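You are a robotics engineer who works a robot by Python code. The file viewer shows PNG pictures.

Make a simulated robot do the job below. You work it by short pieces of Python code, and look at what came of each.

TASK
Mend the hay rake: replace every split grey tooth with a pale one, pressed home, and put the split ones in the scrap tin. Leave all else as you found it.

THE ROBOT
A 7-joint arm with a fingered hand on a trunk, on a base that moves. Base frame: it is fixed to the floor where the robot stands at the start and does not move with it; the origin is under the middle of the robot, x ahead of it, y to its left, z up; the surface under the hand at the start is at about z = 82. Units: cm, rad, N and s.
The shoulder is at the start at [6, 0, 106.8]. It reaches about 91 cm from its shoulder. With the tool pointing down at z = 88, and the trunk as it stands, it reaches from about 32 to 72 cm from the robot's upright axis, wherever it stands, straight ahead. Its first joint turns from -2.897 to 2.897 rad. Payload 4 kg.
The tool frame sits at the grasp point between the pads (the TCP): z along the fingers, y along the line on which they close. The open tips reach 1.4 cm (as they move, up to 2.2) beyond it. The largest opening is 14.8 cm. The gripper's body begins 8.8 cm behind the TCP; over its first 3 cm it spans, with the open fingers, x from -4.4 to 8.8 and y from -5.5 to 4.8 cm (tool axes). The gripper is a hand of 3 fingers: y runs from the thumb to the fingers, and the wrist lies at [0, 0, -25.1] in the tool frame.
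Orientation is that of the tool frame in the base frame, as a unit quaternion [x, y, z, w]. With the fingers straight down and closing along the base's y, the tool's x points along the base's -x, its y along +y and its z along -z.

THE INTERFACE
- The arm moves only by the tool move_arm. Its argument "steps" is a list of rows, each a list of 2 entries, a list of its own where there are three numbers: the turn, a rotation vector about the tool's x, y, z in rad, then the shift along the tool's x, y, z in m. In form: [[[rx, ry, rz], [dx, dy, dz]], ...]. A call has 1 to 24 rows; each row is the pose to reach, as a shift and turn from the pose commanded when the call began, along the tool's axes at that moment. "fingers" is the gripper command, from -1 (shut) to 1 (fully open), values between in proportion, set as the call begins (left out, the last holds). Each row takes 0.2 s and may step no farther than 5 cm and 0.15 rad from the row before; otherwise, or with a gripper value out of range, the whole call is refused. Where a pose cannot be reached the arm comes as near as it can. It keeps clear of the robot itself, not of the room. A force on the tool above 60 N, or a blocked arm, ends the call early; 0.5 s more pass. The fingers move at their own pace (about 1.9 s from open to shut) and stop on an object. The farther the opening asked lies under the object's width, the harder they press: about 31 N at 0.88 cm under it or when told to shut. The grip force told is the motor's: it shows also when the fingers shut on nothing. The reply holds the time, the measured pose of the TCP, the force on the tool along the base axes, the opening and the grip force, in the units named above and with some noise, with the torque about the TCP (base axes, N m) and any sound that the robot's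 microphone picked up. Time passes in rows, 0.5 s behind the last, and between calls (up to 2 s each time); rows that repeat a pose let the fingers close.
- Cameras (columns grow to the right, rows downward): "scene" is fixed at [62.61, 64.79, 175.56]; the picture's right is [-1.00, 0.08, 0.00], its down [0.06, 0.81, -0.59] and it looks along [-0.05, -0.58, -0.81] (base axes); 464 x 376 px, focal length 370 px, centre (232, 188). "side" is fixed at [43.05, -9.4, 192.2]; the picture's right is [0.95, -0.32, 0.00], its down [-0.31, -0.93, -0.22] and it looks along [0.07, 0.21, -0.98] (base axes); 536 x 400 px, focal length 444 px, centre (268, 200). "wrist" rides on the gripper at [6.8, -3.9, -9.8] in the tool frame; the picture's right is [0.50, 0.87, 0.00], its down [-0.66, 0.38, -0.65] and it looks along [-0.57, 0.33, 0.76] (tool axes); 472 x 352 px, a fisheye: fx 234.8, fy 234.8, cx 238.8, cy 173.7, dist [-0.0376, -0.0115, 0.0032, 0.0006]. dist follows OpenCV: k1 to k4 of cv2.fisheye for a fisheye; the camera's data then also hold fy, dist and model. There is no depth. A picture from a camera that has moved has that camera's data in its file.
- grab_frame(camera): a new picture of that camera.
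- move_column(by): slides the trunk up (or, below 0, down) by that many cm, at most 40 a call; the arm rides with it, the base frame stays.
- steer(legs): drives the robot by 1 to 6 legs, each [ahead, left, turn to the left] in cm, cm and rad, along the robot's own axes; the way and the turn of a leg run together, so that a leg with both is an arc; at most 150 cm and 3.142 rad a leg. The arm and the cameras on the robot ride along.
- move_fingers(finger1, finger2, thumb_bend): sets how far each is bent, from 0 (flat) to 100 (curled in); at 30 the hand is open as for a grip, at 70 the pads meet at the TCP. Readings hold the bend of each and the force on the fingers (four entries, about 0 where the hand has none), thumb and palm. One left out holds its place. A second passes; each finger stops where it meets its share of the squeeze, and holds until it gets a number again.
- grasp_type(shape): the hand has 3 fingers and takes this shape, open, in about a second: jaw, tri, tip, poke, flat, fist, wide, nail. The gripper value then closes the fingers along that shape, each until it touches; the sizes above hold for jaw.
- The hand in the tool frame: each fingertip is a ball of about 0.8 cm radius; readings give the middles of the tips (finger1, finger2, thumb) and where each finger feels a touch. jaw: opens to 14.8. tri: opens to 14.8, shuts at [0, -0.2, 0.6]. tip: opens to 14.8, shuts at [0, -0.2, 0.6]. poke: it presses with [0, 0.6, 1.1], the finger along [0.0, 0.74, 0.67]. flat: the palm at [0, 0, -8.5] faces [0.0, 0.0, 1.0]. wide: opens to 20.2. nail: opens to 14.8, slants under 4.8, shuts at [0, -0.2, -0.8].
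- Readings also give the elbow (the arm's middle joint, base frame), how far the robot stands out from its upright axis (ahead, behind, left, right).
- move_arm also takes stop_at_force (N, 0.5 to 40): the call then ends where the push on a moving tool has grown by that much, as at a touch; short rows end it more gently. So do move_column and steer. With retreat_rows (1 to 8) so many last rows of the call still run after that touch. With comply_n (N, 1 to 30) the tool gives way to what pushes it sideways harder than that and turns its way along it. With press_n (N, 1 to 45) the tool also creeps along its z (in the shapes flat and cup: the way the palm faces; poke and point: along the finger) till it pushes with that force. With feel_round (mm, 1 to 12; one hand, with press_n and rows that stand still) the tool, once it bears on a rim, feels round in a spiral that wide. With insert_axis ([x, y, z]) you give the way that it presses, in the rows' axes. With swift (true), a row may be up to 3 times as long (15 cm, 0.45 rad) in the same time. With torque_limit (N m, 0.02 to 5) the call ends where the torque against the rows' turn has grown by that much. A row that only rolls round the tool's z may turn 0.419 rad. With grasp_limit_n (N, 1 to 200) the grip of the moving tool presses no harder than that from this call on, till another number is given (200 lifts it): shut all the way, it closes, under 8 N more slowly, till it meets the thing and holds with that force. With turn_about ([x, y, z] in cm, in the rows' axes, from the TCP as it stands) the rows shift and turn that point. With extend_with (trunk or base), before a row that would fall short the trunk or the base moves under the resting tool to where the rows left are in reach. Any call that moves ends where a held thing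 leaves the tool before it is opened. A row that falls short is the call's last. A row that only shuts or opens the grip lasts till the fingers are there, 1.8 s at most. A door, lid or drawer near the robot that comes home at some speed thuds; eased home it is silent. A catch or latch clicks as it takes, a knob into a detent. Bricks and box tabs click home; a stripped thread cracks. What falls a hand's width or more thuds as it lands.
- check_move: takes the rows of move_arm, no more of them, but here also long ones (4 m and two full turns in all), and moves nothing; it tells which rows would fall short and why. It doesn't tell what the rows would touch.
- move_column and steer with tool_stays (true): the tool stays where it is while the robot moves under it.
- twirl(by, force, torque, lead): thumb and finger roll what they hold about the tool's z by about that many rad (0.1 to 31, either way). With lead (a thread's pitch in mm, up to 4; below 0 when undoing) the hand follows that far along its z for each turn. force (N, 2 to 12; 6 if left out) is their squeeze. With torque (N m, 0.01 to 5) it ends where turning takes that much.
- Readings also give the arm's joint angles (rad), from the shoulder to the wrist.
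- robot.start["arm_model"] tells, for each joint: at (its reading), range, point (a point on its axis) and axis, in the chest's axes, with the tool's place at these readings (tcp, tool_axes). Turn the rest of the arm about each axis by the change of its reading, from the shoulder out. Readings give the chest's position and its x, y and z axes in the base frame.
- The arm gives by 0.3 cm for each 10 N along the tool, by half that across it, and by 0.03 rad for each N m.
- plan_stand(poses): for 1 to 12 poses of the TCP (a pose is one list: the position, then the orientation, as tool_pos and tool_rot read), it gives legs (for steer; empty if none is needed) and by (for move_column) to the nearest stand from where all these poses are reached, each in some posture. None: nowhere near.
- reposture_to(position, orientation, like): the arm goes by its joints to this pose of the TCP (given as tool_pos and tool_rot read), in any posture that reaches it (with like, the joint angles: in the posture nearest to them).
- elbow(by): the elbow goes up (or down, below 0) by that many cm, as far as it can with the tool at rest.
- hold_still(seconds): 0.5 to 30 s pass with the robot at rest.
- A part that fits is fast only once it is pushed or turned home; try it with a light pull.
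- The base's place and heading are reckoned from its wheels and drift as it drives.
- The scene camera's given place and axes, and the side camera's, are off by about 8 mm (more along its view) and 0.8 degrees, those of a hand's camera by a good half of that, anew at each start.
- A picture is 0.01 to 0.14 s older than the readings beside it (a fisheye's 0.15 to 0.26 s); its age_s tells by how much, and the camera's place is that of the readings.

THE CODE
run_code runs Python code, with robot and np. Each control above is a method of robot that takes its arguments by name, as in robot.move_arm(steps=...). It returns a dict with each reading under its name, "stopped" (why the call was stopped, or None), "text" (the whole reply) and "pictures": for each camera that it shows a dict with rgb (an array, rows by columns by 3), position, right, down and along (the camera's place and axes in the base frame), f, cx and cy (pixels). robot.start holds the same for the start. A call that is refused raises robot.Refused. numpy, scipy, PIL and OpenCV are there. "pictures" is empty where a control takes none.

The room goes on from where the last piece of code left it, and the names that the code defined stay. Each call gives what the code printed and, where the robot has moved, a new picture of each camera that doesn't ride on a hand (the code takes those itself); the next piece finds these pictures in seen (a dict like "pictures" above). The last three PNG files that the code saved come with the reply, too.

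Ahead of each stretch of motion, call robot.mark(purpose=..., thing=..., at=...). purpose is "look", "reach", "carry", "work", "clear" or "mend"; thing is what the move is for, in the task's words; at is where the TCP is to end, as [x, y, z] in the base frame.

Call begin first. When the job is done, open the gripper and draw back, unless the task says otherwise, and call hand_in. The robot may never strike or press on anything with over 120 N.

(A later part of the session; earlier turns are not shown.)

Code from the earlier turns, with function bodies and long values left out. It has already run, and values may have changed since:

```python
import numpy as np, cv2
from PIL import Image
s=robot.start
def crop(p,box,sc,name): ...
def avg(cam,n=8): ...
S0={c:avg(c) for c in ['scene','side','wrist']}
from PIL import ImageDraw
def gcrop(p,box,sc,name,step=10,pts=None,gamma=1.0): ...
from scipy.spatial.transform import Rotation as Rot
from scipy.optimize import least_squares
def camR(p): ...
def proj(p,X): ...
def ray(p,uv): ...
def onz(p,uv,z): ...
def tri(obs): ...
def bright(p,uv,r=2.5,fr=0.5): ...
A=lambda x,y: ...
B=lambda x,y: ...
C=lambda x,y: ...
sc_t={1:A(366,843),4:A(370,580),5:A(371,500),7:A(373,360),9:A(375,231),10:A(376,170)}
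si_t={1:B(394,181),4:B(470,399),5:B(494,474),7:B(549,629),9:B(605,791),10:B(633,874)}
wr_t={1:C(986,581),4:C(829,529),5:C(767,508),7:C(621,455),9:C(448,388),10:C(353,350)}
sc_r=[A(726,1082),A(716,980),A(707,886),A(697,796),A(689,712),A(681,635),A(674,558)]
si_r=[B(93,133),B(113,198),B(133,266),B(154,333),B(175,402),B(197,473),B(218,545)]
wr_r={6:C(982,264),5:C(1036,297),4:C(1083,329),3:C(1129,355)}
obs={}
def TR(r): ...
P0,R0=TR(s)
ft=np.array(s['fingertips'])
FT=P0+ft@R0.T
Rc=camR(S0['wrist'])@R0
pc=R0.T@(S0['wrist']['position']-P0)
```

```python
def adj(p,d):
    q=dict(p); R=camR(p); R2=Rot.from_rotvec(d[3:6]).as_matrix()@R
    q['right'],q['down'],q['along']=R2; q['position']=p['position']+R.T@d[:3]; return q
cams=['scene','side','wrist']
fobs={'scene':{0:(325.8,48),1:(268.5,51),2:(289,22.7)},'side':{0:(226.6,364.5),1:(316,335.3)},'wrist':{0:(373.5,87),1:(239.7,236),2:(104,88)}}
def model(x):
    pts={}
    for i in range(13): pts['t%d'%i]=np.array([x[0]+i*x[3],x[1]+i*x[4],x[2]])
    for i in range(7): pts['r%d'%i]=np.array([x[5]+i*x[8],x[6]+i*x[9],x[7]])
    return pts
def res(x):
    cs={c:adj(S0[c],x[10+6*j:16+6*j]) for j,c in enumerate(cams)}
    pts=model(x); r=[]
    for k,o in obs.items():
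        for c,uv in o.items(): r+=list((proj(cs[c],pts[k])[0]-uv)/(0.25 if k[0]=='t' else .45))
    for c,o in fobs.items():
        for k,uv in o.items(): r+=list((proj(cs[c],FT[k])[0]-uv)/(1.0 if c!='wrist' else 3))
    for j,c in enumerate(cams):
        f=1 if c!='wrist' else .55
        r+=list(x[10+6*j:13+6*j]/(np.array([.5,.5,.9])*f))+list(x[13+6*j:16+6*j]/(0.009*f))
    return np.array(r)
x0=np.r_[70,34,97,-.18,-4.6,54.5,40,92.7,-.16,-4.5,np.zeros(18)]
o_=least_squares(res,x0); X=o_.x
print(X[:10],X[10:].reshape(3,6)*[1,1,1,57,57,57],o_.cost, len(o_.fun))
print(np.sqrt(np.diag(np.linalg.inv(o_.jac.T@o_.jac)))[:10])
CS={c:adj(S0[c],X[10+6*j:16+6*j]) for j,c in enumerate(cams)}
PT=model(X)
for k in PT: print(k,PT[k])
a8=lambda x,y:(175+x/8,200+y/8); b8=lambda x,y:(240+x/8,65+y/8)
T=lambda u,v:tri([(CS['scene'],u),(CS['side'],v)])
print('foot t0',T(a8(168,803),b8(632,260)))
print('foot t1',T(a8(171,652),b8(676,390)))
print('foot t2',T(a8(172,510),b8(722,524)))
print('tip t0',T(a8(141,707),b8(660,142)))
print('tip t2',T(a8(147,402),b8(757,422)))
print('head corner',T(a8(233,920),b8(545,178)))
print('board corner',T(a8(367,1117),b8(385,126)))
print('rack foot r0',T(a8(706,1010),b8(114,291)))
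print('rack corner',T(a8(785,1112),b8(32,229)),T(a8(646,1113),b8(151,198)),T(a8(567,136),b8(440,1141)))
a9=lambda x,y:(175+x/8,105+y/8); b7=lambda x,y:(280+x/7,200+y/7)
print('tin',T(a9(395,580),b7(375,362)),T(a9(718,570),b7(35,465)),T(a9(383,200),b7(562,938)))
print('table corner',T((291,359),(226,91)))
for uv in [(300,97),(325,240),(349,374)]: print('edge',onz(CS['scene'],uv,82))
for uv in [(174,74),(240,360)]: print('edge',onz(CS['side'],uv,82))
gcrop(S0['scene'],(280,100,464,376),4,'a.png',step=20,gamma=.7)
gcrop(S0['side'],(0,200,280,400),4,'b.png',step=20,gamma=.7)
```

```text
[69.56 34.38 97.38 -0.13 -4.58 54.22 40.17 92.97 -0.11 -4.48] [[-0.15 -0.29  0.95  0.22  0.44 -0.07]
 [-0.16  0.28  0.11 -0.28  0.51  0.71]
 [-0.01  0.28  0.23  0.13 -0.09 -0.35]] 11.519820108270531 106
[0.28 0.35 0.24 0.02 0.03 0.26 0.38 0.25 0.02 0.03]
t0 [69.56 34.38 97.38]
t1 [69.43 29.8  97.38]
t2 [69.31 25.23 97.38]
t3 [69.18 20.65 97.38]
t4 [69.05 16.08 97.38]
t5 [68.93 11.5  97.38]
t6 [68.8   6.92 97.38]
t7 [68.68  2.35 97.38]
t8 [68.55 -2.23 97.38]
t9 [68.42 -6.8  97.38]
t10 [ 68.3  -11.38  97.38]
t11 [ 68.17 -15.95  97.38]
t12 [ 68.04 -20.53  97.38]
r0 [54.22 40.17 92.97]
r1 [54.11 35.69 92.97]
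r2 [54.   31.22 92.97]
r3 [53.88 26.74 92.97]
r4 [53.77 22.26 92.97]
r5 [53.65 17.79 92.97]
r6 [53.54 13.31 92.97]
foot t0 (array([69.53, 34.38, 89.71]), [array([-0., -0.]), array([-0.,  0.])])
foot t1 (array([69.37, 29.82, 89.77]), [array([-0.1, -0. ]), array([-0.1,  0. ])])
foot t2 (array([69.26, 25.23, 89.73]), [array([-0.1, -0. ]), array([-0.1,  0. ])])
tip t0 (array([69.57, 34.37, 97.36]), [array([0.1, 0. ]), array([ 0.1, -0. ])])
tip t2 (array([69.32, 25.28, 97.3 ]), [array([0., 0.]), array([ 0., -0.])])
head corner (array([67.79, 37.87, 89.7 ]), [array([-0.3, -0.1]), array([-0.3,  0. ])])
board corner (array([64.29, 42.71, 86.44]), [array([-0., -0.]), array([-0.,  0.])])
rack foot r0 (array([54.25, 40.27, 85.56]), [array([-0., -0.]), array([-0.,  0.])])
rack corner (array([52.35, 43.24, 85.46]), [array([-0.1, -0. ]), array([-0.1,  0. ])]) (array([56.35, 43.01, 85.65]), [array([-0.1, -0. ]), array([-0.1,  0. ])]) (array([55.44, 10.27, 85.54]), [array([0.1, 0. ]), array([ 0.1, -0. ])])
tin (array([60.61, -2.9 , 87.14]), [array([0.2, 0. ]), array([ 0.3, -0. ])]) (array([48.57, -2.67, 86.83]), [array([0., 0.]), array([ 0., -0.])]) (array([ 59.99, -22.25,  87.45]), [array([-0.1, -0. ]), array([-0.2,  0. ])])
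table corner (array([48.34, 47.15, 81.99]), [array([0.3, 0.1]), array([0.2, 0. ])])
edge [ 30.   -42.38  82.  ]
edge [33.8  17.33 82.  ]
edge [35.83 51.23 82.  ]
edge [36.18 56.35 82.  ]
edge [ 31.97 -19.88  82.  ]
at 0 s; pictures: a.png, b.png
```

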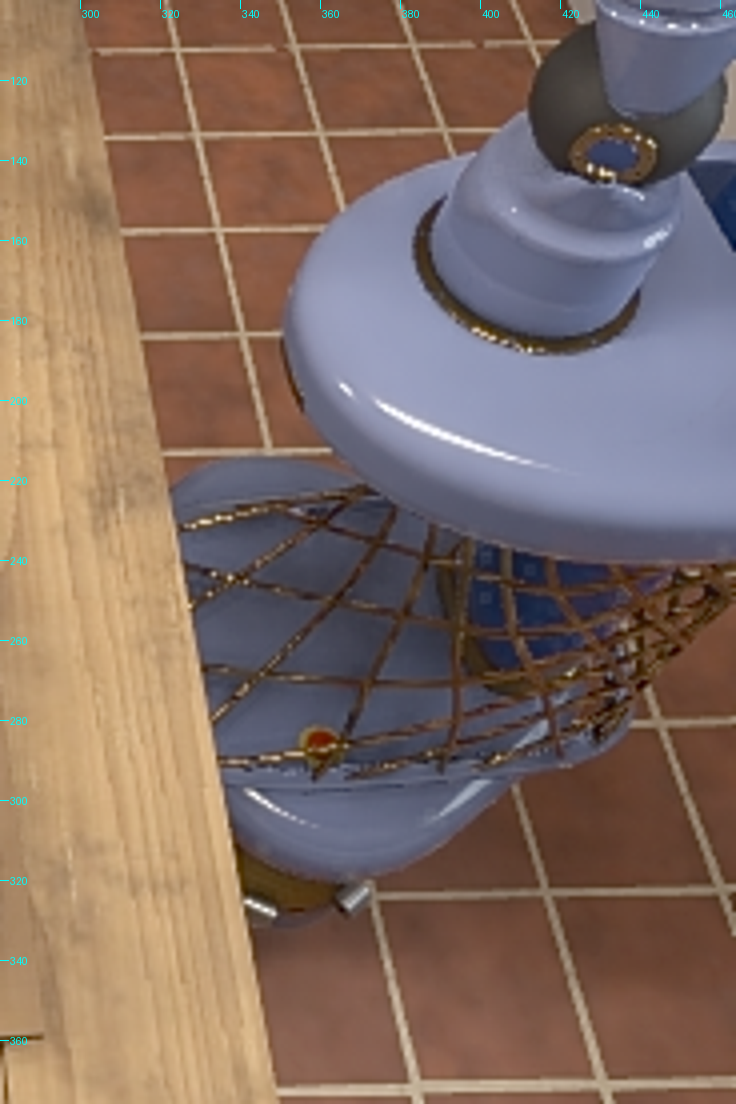

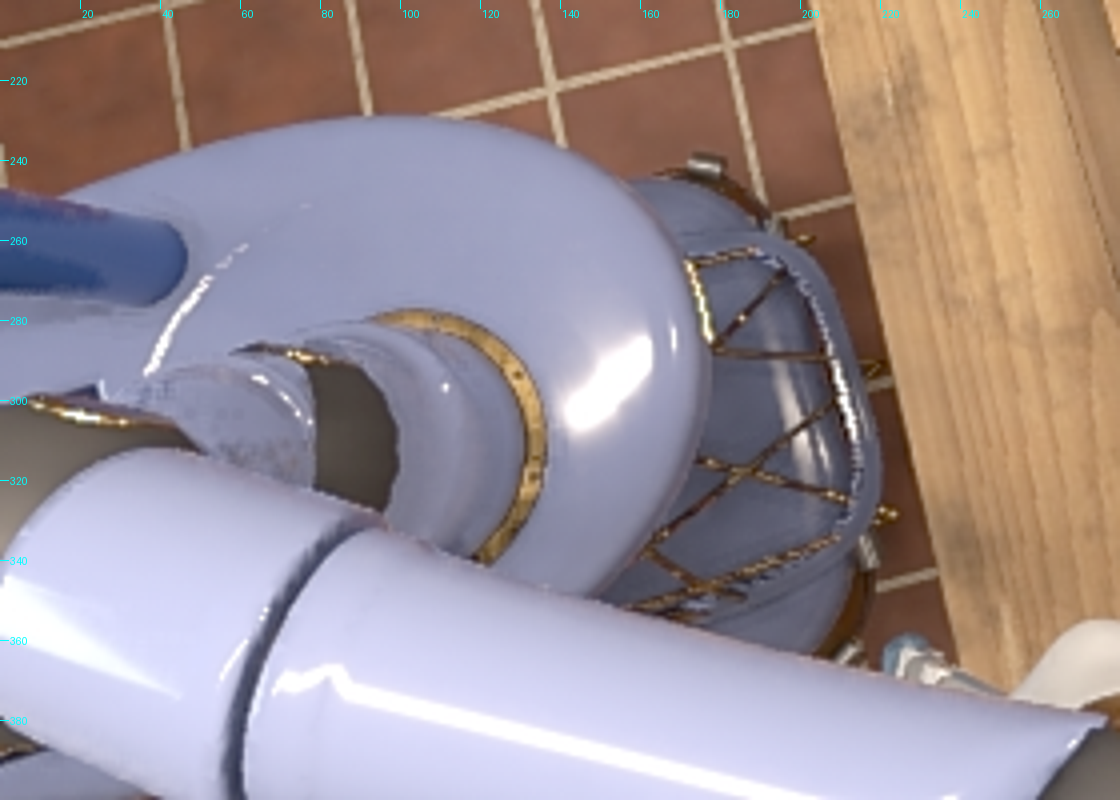

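```python
for z in [80,85,90]: print('torso',onz(CS['side'],(178,295),z),onz(CS['scene'],(351,185),z))
for z in [10,20,30,40]: print('base',onz(CS['side'],(220,305),z),onz(CS['side'],(222,291),z),onz(CS['side'],(218,348),z))
print(T((359,286),(181,262)))
Q=[0,1,0,0]
for zz in [95,104,107]:
    poses=[[*PT[k][:2],zz]+Q for k in ['t0','t12','r0','r6']]+[[54,-12,92]+Q]
    print(zz,robot.plan_stand(poses=poses)['text'])
for zz in [105]:
  for k in ['t0','t3','t6','t12','r0']:
    for dx,dy in [(5,7),(6,8)]:
        tgt=np.array([PT[k][0]-dx,PT[k][1]-dy,zz])
        print(k,dx,dy,robot.check_move(steps=[[[0,0,0],list(R0.T@(tgt-P0)/100)]])['text'])
```

```text
torso [21.55 -0.86 80.  ] [20.73 -2.23 80.  ]
torso [22.5  -1.25 85.  ] [22.94  1.26 85.  ]
torso [23.45 -1.64 90.  ] [25.15  4.75 90.  ]
base [23.26 -4.27 10.  ] [25.56  0.75 10.  ] [ 17.94 -19.76  10.  ]
base [24.34 -4.57 20.  ] [26.51  0.18 20.  ] [ 19.31 -19.2   20.  ]
base [25.41 -4.86 30.  ] [27.46 -0.39 30.  ] [ 20.67 -18.64  30.  ]
base [26.49 -5.15 40.  ] [28.41 -0.96 40.  ] [ 22.04 -18.08  40.  ]
(array([14.33, 14.31, 37.14]), [array([-8.7, -1.8]), array([-9.3, -1. ])])
95 legs: None
by: None
104 legs: None
by: None
107 legs: None
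by: None
t0 5 7 would fall short: row 1 (row 1: the arm is stretched; short by 3.7 cm and 0.0 rad; no clear posture reaches the last pose from here; it does with the base 10.0 cm ahead and 0.0 to the left; it does with the tool turned by [0.367, -0.367, 0.0] rad about the base axes; with extend_with the robot looks for a place from which the rows are in reach)
fingertips at the last pose, as now bent (base frame): [[57.6, 31.5, 104.5], [71.8, 31.5, 104.5], [64.7, 19.2, 104.5]]
t0 6 8 would fall short: row 1 (row 1: the arm is stretched; short by 1.7 cm and 0.0 rad; the last pose is in reach with the trunk moved by 5.0 cm; with extend_with the robot looks for a place from which the rows are in reach)
fingertips at the last pose, as now bent (base frame): [[56.6, 30.5, 104.5], [70.8, 30.5, 104.5], [63.7, 18.2, 104.5]]
t3 5 7 every row is in reach
fingertips at the last pose, as now bent (base frame): [[57.2, 17.8, 104.5], [71.4, 17.8, 104.5], [64.3, 5.5, 104.5]]
t3 6 8 every row is in reach
fingertips at the last pose, as now bent (base frame): [[56.2, 16.8, 104.5], [70.4, 16.8, 104.5], [63.3, 4.5, 104.5]]
t6 5 7 every row is in reach
fingertips at the last pose, as now bent (base frame): [[56.8, 4.1, 104.5], [71.0, 4.1, 104.5], [63.9, -8.2, 104.5]]
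t6 6 8 every row is in reach
fingertips at the last pose, as now bent (base frame): [[55.8, 3.1, 104.5], [70.0, 3.1, 104.5], [62.9, -9.2, 104.5]]
t12 5 7 would fall short: row 1 (row 1: the arm is stretched; short by 1.3 cm and 0.0 rad; the last pose is in reach with the trunk moved by 5.0 cm; with extend_with the robot looks for a place from which the rows are in reach)
fingertips at the last pose, as now bent (base frame): [[56.0, -23.4, 104.5], [70.2, -23.4, 104.5], [63.1, -35.7, 104.5]]
t12 6 8 would fall short: row 1 (row 1: the arm is stretched; short by 0.8 cm and 0.0 rad; the last pose is in reach with the trunk moved by 5.0 cm; with extend_with the robot looks for a place from which the rows are in reach)
fingertips at the last pose, as now bent (base frame): [[55.0, -24.4, 104.5], [69.2, -24.4, 104.5], [62.1, -36.7, 104.5]]
r0 5 7 every row is in reach
fingertips at the last pose, as now bent (base frame): [[42.2, 37.3, 104.5], [56.4, 37.3, 104.5], [49.3, 25.0, 104.5]]
r0 6 8 every row is in reach
fingertips at the last pose, as now bent (base frame): [[41.2, 36.3, 104.5], [55.4, 36.3, 104.5], [48.3, 24.0, 104.5]]
at 0 s; pictures: scene, side
```

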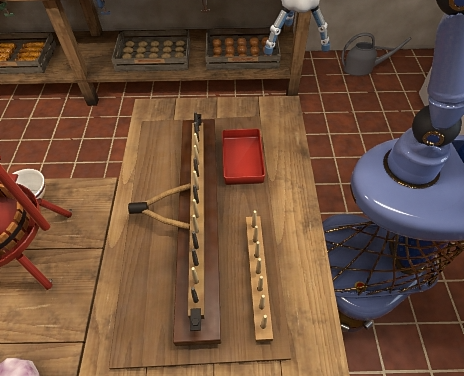

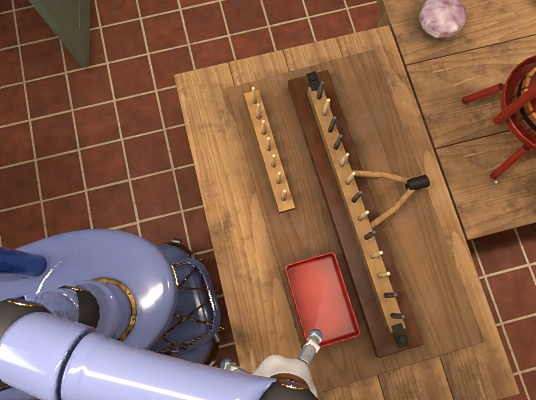

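```python
LOG=[]
def show(r,keys=('t','stopped','tool_pos','tool_rot','ft_force','moment','finger_gap','finger_force')):
    print(' | '.join('%s=%s'%(k,r.get(k)) for k in keys))
robot.mark(purpose='reach',thing='split grey tooth',at=[68.0,-20.5,101.0])
r=robot.move_column(by=8.3,tool_stays=True); print(r['text'])
r=robot.steer(legs=[[6.5,7.0,0]]); print(r['text']); last=r
```

```text
t: 1.8
tool_pos: [40.81, -20.57, 120.45]
tool_rot: [0.0, 1.0, 0.0, -0.001]
ft_force: [-1.1, 0.4, -0.8]
moment: [-0.03, -0.02, 0.0]
finger_gap: 14.78
finger_force: 0.0
shape: jaw
bend: [30.0, 30.0, 30.0]
finger forces: [0.0, 0.1, 0.0, 0.0, 0.0, 0.0]
fingertips: [[7.09, 4.13, 0.59], [-7.07, 4.11, 0.51], [0.0, -8.19, 0.66]]
joint angles: [0.532, 0.131, 0.002, 1.618, 0.0, 1.393, -2.103]
elbow: [12.99, -4.22, 147.4]
trunk travel left (down, up): [-58.6, 0.4]
robot x, y, heading: [-0.15, -0.09, -0.003]
stands out: [49.2, 28.5, 32.7, 29.6]
chest position: [0.03, 0.15, 114.84]
chest axes: [[1.0, 0.0, 0.0], [0.0, 1.0, -0.0001], [0.0, 0.0001, 1.0]]
t: 3.4
tool_pos: [47.26, -13.31, 120.5]
tool_rot: [-0.001, 1.0, 0.0, -0.001]
ft_force: [-0.9, -0.4, -0.3]
moment: [-0.02, 0.0, -0.02]
finger_gap: 14.78
finger_force: 0.1
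shape: jaw
bend: [30.0, 30.0, 30.0]
finger forces: [0.0, 0.1, 0.0, 0.0, 0.1, 0.0]
fingertips: [[7.09, 4.13, 0.59], [-7.07, 4.11, 0.51], [0.0, -8.19, 0.66]]
joint angles: [0.532, 0.131, 0.002, 1.616, 0.0, 1.395, -2.101]
elbow: [19.22, 3.11, 147.72]
trunk travel left (down, up): [-58.3, 0.7]
robot x, y, heading: [6.57, 7.07, 0.0]
stands out: [49.1, 34.0, 32.7, 31.6]
chest position: [6.41, 7.15, 114.8]
chest axes: [[1.0, 0.0015, 0.0003], [-0.0015, 1.0, 0.0002], [-0.0003, -0.0002, 1.0]]
at 3 s; pictures: scene, side
```

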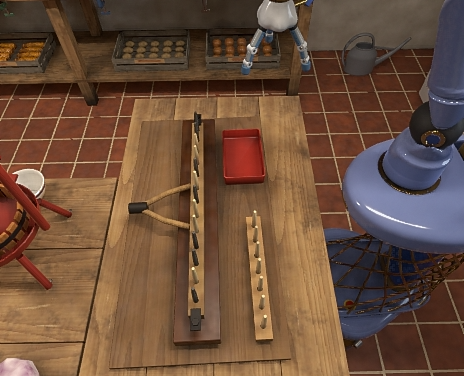

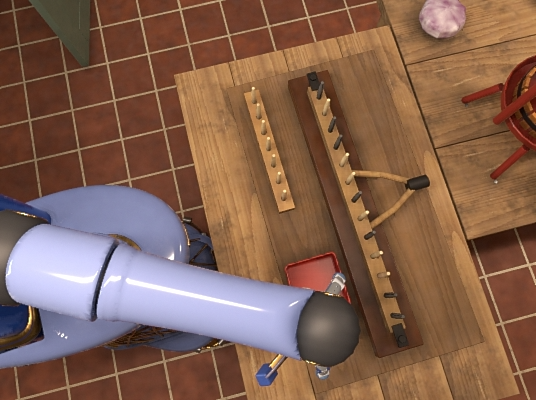

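```python
def avg(cam,n=8):
    fr=[robot.grab_frame(camera=cam)['pictures'][cam] for _ in range(n)]
    p=dict(fr[-1]); p['rgb']=np.clip(np.mean([f['rgb'].astype(float) for f in fr],0)+.5,0,255).astype(np.uint8)
    for k in ['position','right','down','along']: p[k]=np.mean([f[k] for f in fr],0)
    p['psd']=np.std([f['position'] for f in fr],0)
    return p
W={}
W['stand']=avg('wrist',12); print(W['stand']['psd'],W['stand']['position'])
SC1=avg('scene')
DC={c:X[10+6*j:16+6*j] for j,c in enumerate(cams)}
gcrop(W['stand'],(100,100,400,280),4,'a.png',pts=proj(adj(W['stand'],DC['wrist']),np.array(list(PT.values()))))
RD=Rot.from_quat([0,1,0,0]).as_matrix()
def RZ(a): return Rot.from_rotvec([0,0,np.radians(a)]).as_matrix()
RW=RZ(-31.6)@RD
def rel(Pc,Rc,P,R): return [list(map(float,Rot.from_matrix(Rc.T@R).as_rotvec())),list(map(float,Rc.T@(np.array(P)-Pc)/100))]
Pc,Rc=TR(last)
for k,z in [('t12',103),('t12',94),('t0',102),('t0',94),('r0',101),('r6',89)]:
    print(k,z,robot.check_move(steps=[rel(Pc,Rc,[*PT[k][:2],z],RW)])['text'])
```

```text
[0. 0. 0.] [ 40.48 -17.25 130.42]
t12 103 every row is in reach
fingertips at the last pose, as now bent (base frame): [[64.2, -13.3, 102.5], [76.3, -20.8, 102.5], [63.8, -27.5, 102.5]]
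t12 94 every row is in reach
fingertips at the last pose, as now bent (base frame): [[64.3, -13.3, 93.5], [76.4, -20.8, 93.5], [63.9, -27.5, 93.5]]
t0 102 every row is in reach
fingertips at the last pose, as now bent (base frame): [[65.8, 41.6, 101.5], [77.9, 34.1, 101.5], [65.4, 27.4, 101.5]]
t0 94 every row is in reach
fingertips at the last pose, as now bent (base frame): [[65.8, 41.6, 93.5], [77.9, 34.1, 93.5], [65.4, 27.4, 93.5]]
r0 101 every row is in reach
fingertips at the last pose, as now bent (base frame): [[50.5, 47.4, 100.5], [62.6, 39.9, 100.5], [50.1, 33.2, 100.5]]
r6 89 every row is in reach
fingertips at the last pose, as now bent (base frame): [[49.8, 20.5, 88.5], [61.9, 13.1, 88.5], [49.4, 6.3, 88.5]]
at 3 s; pictures: scene, side, a.png
```

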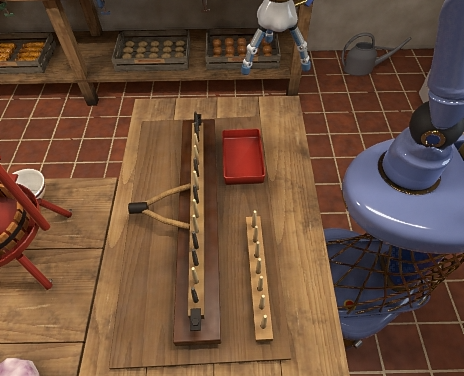

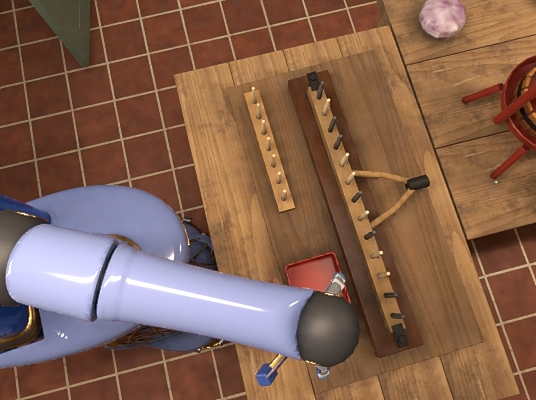

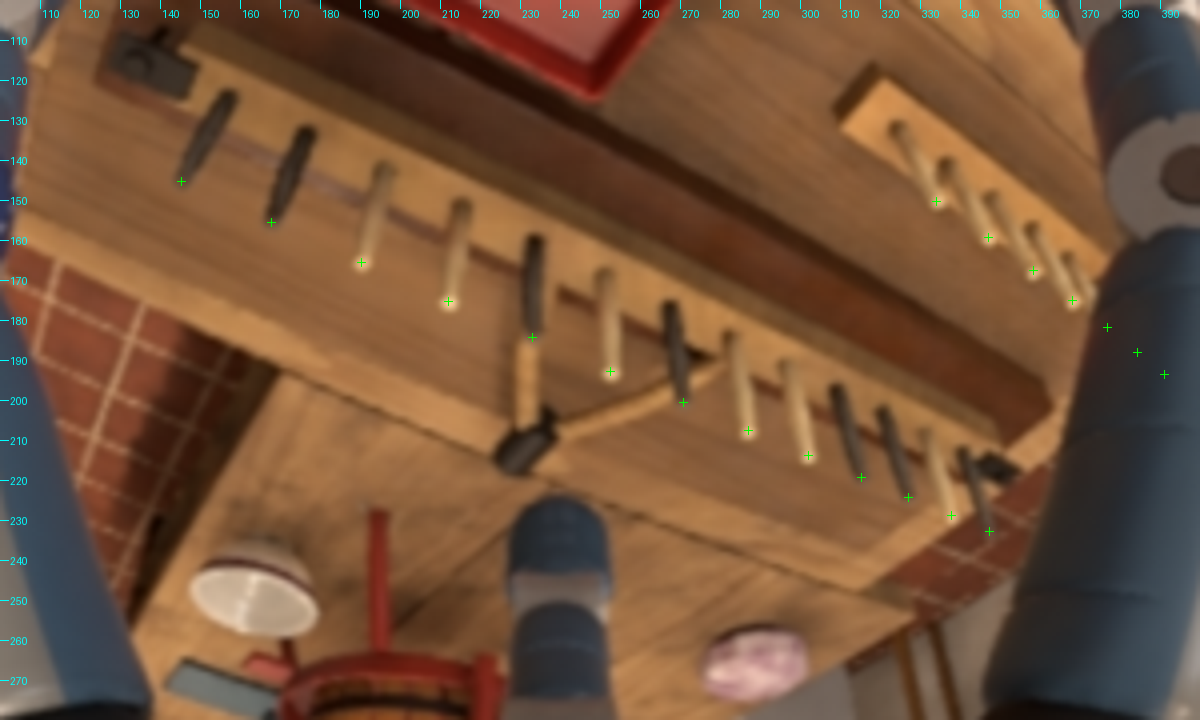

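```python
from scipy.interpolate import CubicSpline, PchipInterpolator
from scipy.spatial.transform import Slerp
CMD=[np.array(last['tool_pos'],float),Rot.from_quat(last['tool_rot']).as_matrix()]
def gapcmd(g): return float(np.clip(g/14.8*2-1,-1,1))
def mkpath(P0,R0,wps,R1=None,vmax=3.8,wmax=0.11,rot_span=(0,1),nmin=2):
    pts=np.array([P0]+[np.array(w,float) for w in wps])
    if R1 is None: R1=R0
    d=np.r_[0,np.cumsum(np.maximum(np.linalg.norm(np.diff(pts,axis=0),axis=1),1e-6))]
    f=PchipInterpolator(d,pts)
    u=np.linspace(0,d[-1],400); Pp=f(u); L=np.r_[0,np.cumsum(np.linalg.norm(np.diff(Pp,axis=0),axis=1))]
    rv=Rot.from_matrix(R0.T@R1).as_rotvec()
    for n in range(nmin,25):
        v=np.minimum(1,np.minimum(np.arange(1,n+1)/2.2,np.arange(n,0,-1)/2.6)); sgm=np.cumsum(v)/v.sum()
        Ps=[f(np.interp(q*L[-1],L,u)) if L[-1]>1e-4 else pts[-1] for q in sgm]; Ps[-1]=pts[-1]
        a=np.clip((sgm-rot_span[0])/(rot_span[1]-rot_span[0]),0,1)
        st=np.linalg.norm(np.diff(np.array([P0]+Ps),axis=0),axis=1).max(); sa=np.diff(np.r_[0,a]).max()*np.linalg.norm(rv)
        if st<=vmax and sa<=wmax: break
    return [(p,R0@Rot.from_rotvec(rv*q).as_matrix()) for p,q in zip(Ps,a)]
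def run(poses,quiet=False,**kw):
    global last
    rows=[rel(CMD[0],CMD[1],p,R) for p,R in poses]
    r=robot.move_arm(steps=rows,**kw); last=r; LOG.append(r)
    if r['stopped'] or any(k in kw for k in ['press_n','comply_n']):
        CMD[0],CMD[1]=TR(r)
    else: CMD[0],CMD[1]=np.array(poses[-1][0],float),poses[-1][1]
    if not quiet: show(r); print('  rows',len(rows),'err',np.array(r['tool_pos'])-poses[-1][0],'roterr',Rot.from_matrix(TR(r)[1]@poses[-1][1].T).as_rotvec()*57.3)
    return r
def go(wps,R1=None,pk={},**kw):
    return run(mkpath(CMD[0],CMD[1],wps,R1,**pk),**kw)
t=PT['t12']
r=go([[t[0]-3,t[1]+1,107],[t[0],t[1],100.5]],RW,fingers=gapcmd(3.8))
print(r['text'])
W['h12']=avg('wrist',12)
gcrop(W['h12'],(0,0,472,352),2.6,'a.png',step=20,pts=proj(adj(W['h12'],DC['wrist']),np.array(list(PT.values()))),gamma=.8)
SC=avg('scene'); 
gcrop(SC,(160,60,240,160),10,'b.png',gamma=.8)
```

```text
t=5.8 | stopped=None | tool_pos=[68.0, -20.68, 100.51] | tool_rot=[0.273, 0.962, 0.001, -0.002] | ft_force=[0.3, -0.3, 0.6] | moment=[0.0, -0.04, 0.0] | finger_gap=3.85 | finger_force=0.0
  rows 10 err [-0.04 -0.15  0.01] roterr [ 0.17  0.19 -0.09]
t: 5.8
tool_pos: [68.0, -20.68, 100.51]
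tool_rot: [0.273, 0.962, 0.001, -0.002]
ft_force: [0.3, -0.3, 0.6]
moment: [0.0, -0.04, 0.0]
finger_gap: 3.85
finger_force: 0.0
shape: jaw
bend: [62.0, 62.0, 59.0]
finger forces: [0.0, 0.0, 0.0, 0.0, 0.0, 0.0]
fingertips: [[2.11, 1.13, 0.53], [-2.08, 1.23, 0.51], [-0.01, -2.77, 0.45]]
joint angles: [0.44, 0.988, -0.059, 0.841, 0.051, 1.318, -1.501]
elbow: [39.63, -5.61, 130.28]
joints allow a turn about the tool's z of: [4.712, -1.745]
trunk travel left (down, up): [-58.3, 0.7]
robot x, y, heading: [6.55, 7.05, 0.0]
stands out: [68.2, 33.9, 32.7, 34.2]
chest position: [6.44, 7.13, 114.8]
chest axes: [[1.0, 0.0016, -0.0002], [-0.0016, 1.0, 0.0002], [0.0002, -0.0002, 1.0]]
at 6 s; pictures: scene, side, a.png, b.png
```

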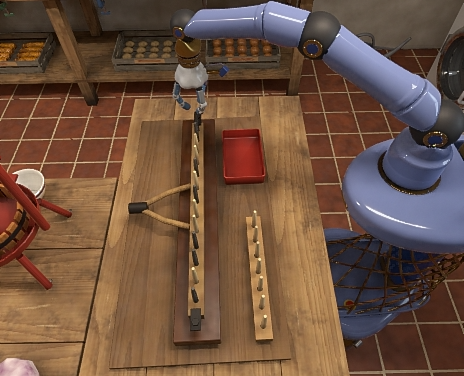

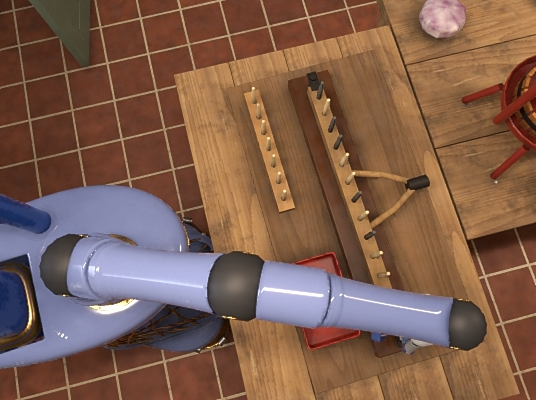

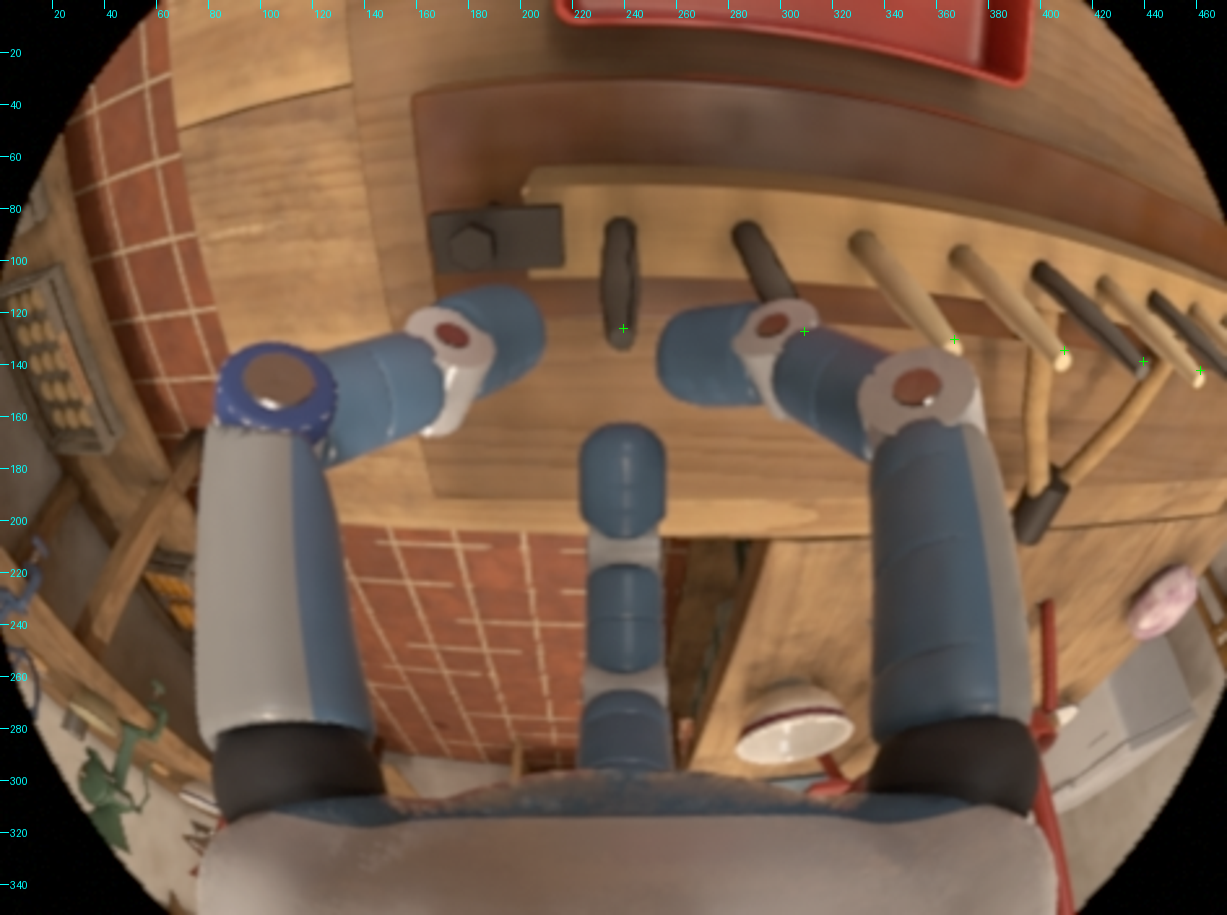

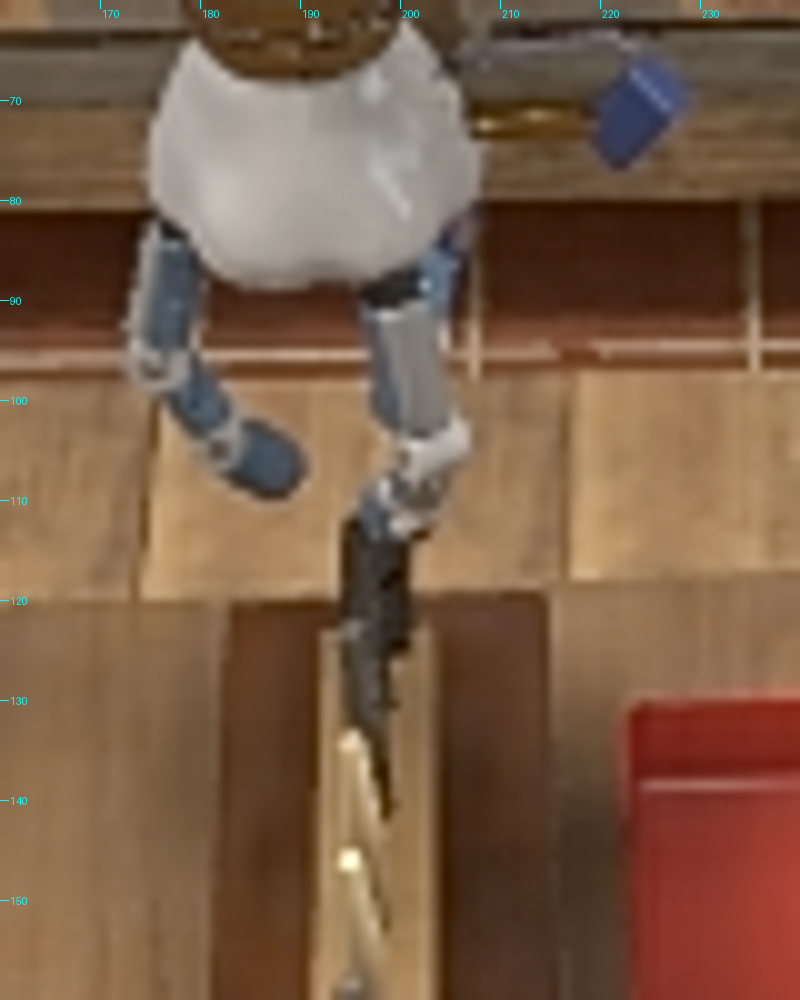

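```python
gcrop(W['h12'],(190,55,330,185),8,'a.png',gamma=.6)
gcrop(W['h12'],(315,75,472,165),7,'b.png',gamma=.7)
```

```text
at 6 s; pictures: a.png, b.png
```

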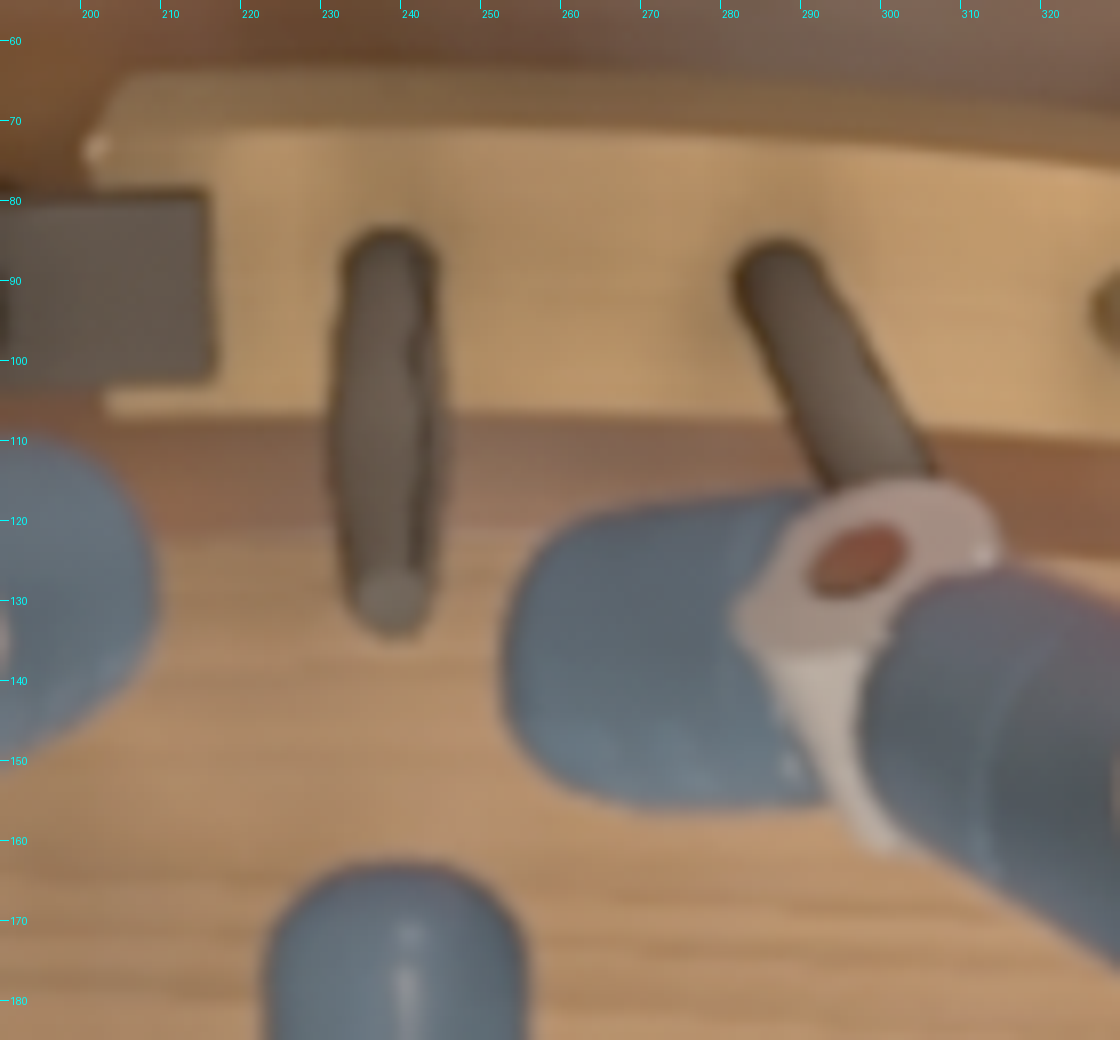

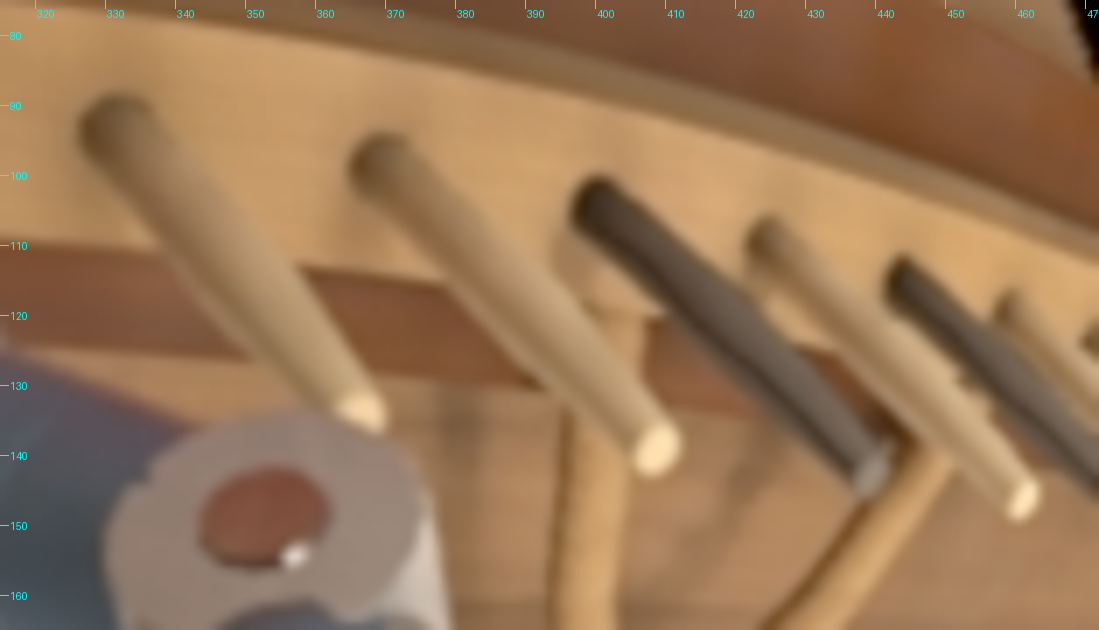

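```python
OB=[] # (view, point, uv, sigma)
VW={'scene':S0['scene'],'side':S0['side'],'start':S0['wrist'],'stand':W['stand'],'h12':W['h12']}
for k,o in obs.items():
    for c,uv in o.items(): OB.append(('start' if c=='wrist' else c,k,np.array(uv),0.25 if k[0]=='t' else .45))
OB+=[('scene','f0',a8(168,803),.5),('side','f0',b8(632,260),.5),('scene','f1',a8(171,652),.5),('side','f1',b8(676,390),.5),('scene','f2',a8(172,510),.5),('side','f2',b8(722,524),.5),
     ('side','f12',b7(792,808),.5),('side','f11',b7(746,667),.5),('side','t12',b7(863,816),.4),('side','t11',b7(810,663),.4)]
pw=adj(W['stand'],DC['wrist'])
for k in ['t1','t4','t5','t7','t9','t10','r6','r5','r4','r3']:
    OB.append(('stand',k,bright(W['stand'],proj(pw,PT[k])[0]+[0,.5]),.35 if k[0]=='t' else .5))
OB+=[('h12','t12',(238.8,130.6),.5),('h12','t9',(408.8,139),.4),('h12','t8',(439.3,142.7),.5),('h12','t7',(460.8,146.2),.5),
     ('h12','f12',(238.7,89.2),.5),('h12','f11',(287.2,90.3),.5),('h12','f10',(331.8,93.6),.6),('h12','f9',(369.8,98.8),.6),('h12','f8',(400.3,104.5),.6)]
def model(x):
    pts={}
    for i in range(13):
        pts['t%d'%i]=np.array([x[0]+i*x[3],x[1]+i*x[4],x[2]]); pts['f%d'%i]=np.array([x[0]+i*x[3],x[1]+i*x[4],x[10]])
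    for i in range(7):
        pts['r%d'%i]=np.array([x[5]+i*x[8],x[6]+i*x[9],x[7]]); pts['g%d'%i]=np.array([x[5]+i*x[8],x[6]+i*x[9],x[11]])
    return pts
def wadj(p,dw,pp): 
    q=adj(p,dw); q['cx']=p['cx']+pp[0]; q['cy']=p['cy']+pp[1]; return q
TOBS=[] # wrist observations of points given in the tool frame: (view, world point, uv, sigma)
def BA(verbose=True):
    global XB,PT,CS,DW,PP
    wv=[v for v in VW if v not in('scene','side')]
    def cams_(x):
        cs={'scene':adj(VW['scene'],x[12:18]),'side':adj(VW['side'],x[18:24])}
        for j,v in enumerate(wv): cs[v]=adj(wadj(VW[v],x[24:30],x[30:32]),x[32+6*j:38+6*j])
        return cs
    def res(x):
        cs=cams_(x); pts=model(x); r=[]
        for v,k,uv,sg in OB: r+=list((proj(cs[v],pts[k])[0]-uv)/sg)
        for v,Pw,uv,sg in TOBS: r+=list((proj(cs[v],Pw)[0]-uv)/sg)
        for c in ['scene','side']:
            for k,uv in fobs[c].items(): r+=list((proj(cs[c],FT[k])[0]-uv)/1.5)
        for a,f in [(12,1),(18,1),(24,.55)]: r+=list(x[a:a+3]/(np.array([.5,.5,.9])*f))+list(x[a+3:a+6]/(0.009*f))
        r+=list((x[30:32]-.25)/.4); r.append((x[11]-x[7]+7.42)/.15)
        for j,v in enumerate(wv):
            r+=list(x[32+6*j:35+6*j]/(.2 if v=='start' else .04))+list(x[35+6*j:38+6*j]/(.003 if v=='start' else .0015))
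        return np.array(r)
    x0=np.r_[X[:10],89.7,85.55,X[10:28],0,0,np.zeros(6*len(wv))]
    o=least_squares(res,x0,loss='soft_l1',f_scale=2); XB=o.x; PT=model(XB); CS=cams_(XB); DW=XB[24:30]; PP=XB[30:32]
    if verbose:
        print('model',XB[:12],'\nsd',np.sqrt(np.diag(np.linalg.inv(o.jac.T@o.jac)))[:12],'\nwrist',DW*[1,1,1,57,57,57],PP,'cost',o.cost,len(o.fun))
        for v,k,uv,sg in OB:
            e=proj(CS[v],PT[k])[0]-uv
            if np.abs(e).max()>2*sg: print('  res',v,k,e)
BA()
def wc(p): return wadj(p,DW,PP)
print(PT['t12'],PT['f12'],last['tool_pos'])
Pm,Rm=TR(last); FTn=Pm+np.array(last['fingertips'])@Rm.T
print(proj(wc(W['h12']),FTn), proj(wc(S0['wrist']),FT))
gcrop(W['h12'],(150,55,330,215),6,'a.png',gamma=.6,pts=proj(wc(W['h12']),np.r_[FTn,[PT['t12'],PT['f12'],PT['f11']]]))
```

```text
model [69.69 34.46 97.22 -0.13 -4.59 54.31 40.29 92.72 -0.12 -4.5  89.49 85.3 ] 
sd [0.27 0.29 0.23 0.02 0.02 0.28 0.31 0.25 0.02 0.02 0.26 0.29] 
wrist [-0.05 -0.06  0.21  0.38 -0.01 -0.18] [0.27 0.12] cost 10.683648985828345 179
[ 68.14 -20.68  97.22] [ 68.14 -20.68  89.49] [68.0, -20.68, 100.51]
[[278.21 134.81]
 [239.46 186.34]
 [192.14 134.11]] [[375.82  95.42]
 [240.48 238.58]
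 [105.1   94.71]]
at 6 s; pictures: a.png
```

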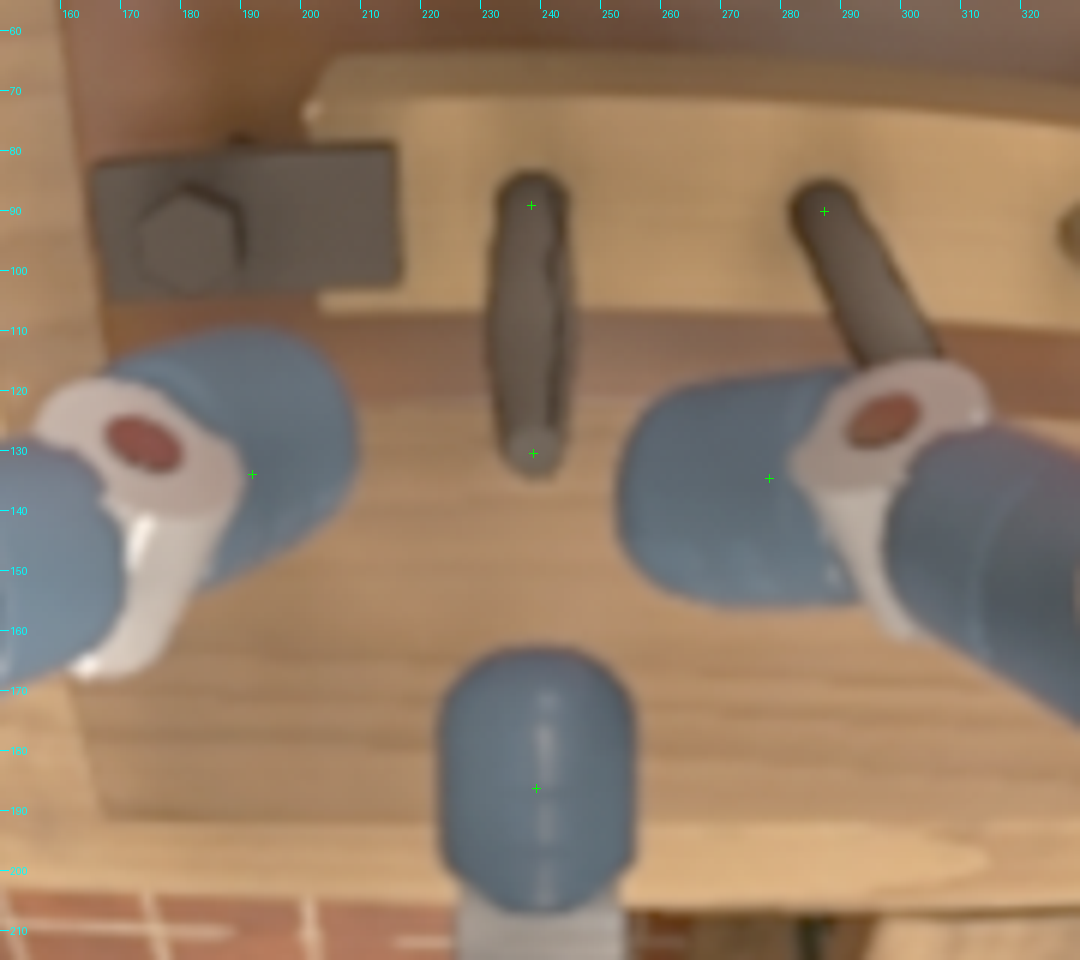

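```python
def sync():
    CMD[0],CMD[1]=TR(last)
GOFF=np.array([0,-0.15,0]) # where a gripped tooth's axis lies in the tool frame
def over(k,z,off=None):
    off=GOFF if off is None else off
    p=PT[k].copy(); p[2]=z; return p-RW@off
def grip(**kw):
    r=run([(CMD[0],CMD[1])],fingers=-1,quiet=True,**kw); show(r)
    print('  tips',r['fingertips'],r['finger forces'],r['bend']); return r
def center(r):
    f=np.array(r['fingertips']); A=2*(f[1:,:2]-f[0,:2]); b=(f[1:,:2]**2).sum(1)-(f[0,:2]**2).sum()
    c=np.linalg.solve(A,b); return c,np.linalg.norm(f[0,:2]-c),f[:,2].mean()
sync()
r=go([over('t12',98.5),over('t12',93.5)],RW,pk=dict(vmax=2.2))
W['d12']=avg('wrist',8)
r=grip(); print(r['text']); print(center(r))
W['g12']=avg('wrist',8)
gcrop(W['d12'],(110,50,370,250),4,'a.png',gamma=.7)
gcrop(W['g12'],(110,50,370,250),4,'b.png',gamma=.7)
```

```text
t=7.2 | stopped=None | tool_pos=[68.45, -20.36, 93.59] | tool_rot=[0.273, 0.962, 0.001, 0.002] | ft_force=[-0.6, -0.5, -0.8] | moment=[0.02, -0.03, 0.0] | finger_gap=3.76 | finger_force=0.0
  rows 5 err [0.24 0.19 0.09] roterr [ 0.05 -0.25 -0.09]
t=9.9 | stopped=None | tool_pos=[68.46, -20.38, 93.55] | tool_rot=[0.273, 0.962, 0.001, 0.002] | ft_force=[-1.1, -2.4, -2.5] | moment=[-0.03, -0.02, 0.0] | finger_gap=0.62 | finger_force=31.1
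  tips [[0.97, 0.45, 0.51], [-0.77, 0.52, 0.59], [-0.04, -1.07, 0.61]] [21.1, 21.7, 0.1, 0.1, 24.6, 0.0] [69.0, 69.0, 68.0]
t: 9.9
tool_pos: [68.46, -20.38, 93.55]
tool_rot: [0.273, 0.962, 0.001, 0.002]
ft_force: [-1.1, -2.4, -2.5]
mean force: [0.18, -0.61, -0.21]
moment: [-0.03, -0.02, 0.0]
finger_gap: 0.62
finger_force: 31.1
shape: jaw
bend: [69.0, 69.0, 68.0]
finger forces: [21.1, 21.7, 0.1, 0.1, 24.6, 0.0]
fingertips: [[0.97, 0.45, 0.51], [-0.77, 0.52, 0.59], [-0.04, -1.07, 0.61]]
touch: [[0.66, 0.29, 0.48], [-0.37, 0.23, 0.63], [-0.1, -0.66, 0.63]]
joint angles: [0.44, 1.063, -0.049, 0.913, 0.051, 1.162, -1.499]
elbow: [40.84, -6.0, 128.0]
joints allow a turn about the tool's z of: [4.887, -1.745]
trunk travel left (down, up): [-58.3, 0.7]
robot x, y, heading: [6.55, 7.05, 0.0]
stands out: [67.3, 33.9, 32.7, 33.1]
chest position: [6.46, 7.11, 114.8]
chest axes: [[1.0, 0.0014, -0.0004], [-0.0014, 1.0, 0.0003], [0.0004, -0.0003, 1.0]]
(array([ 0.08, -0.05]), np.float64(1.0237808123671117), np.float64(0.57))
at 10 s; pictures: scene, side, a.png, b.png
```

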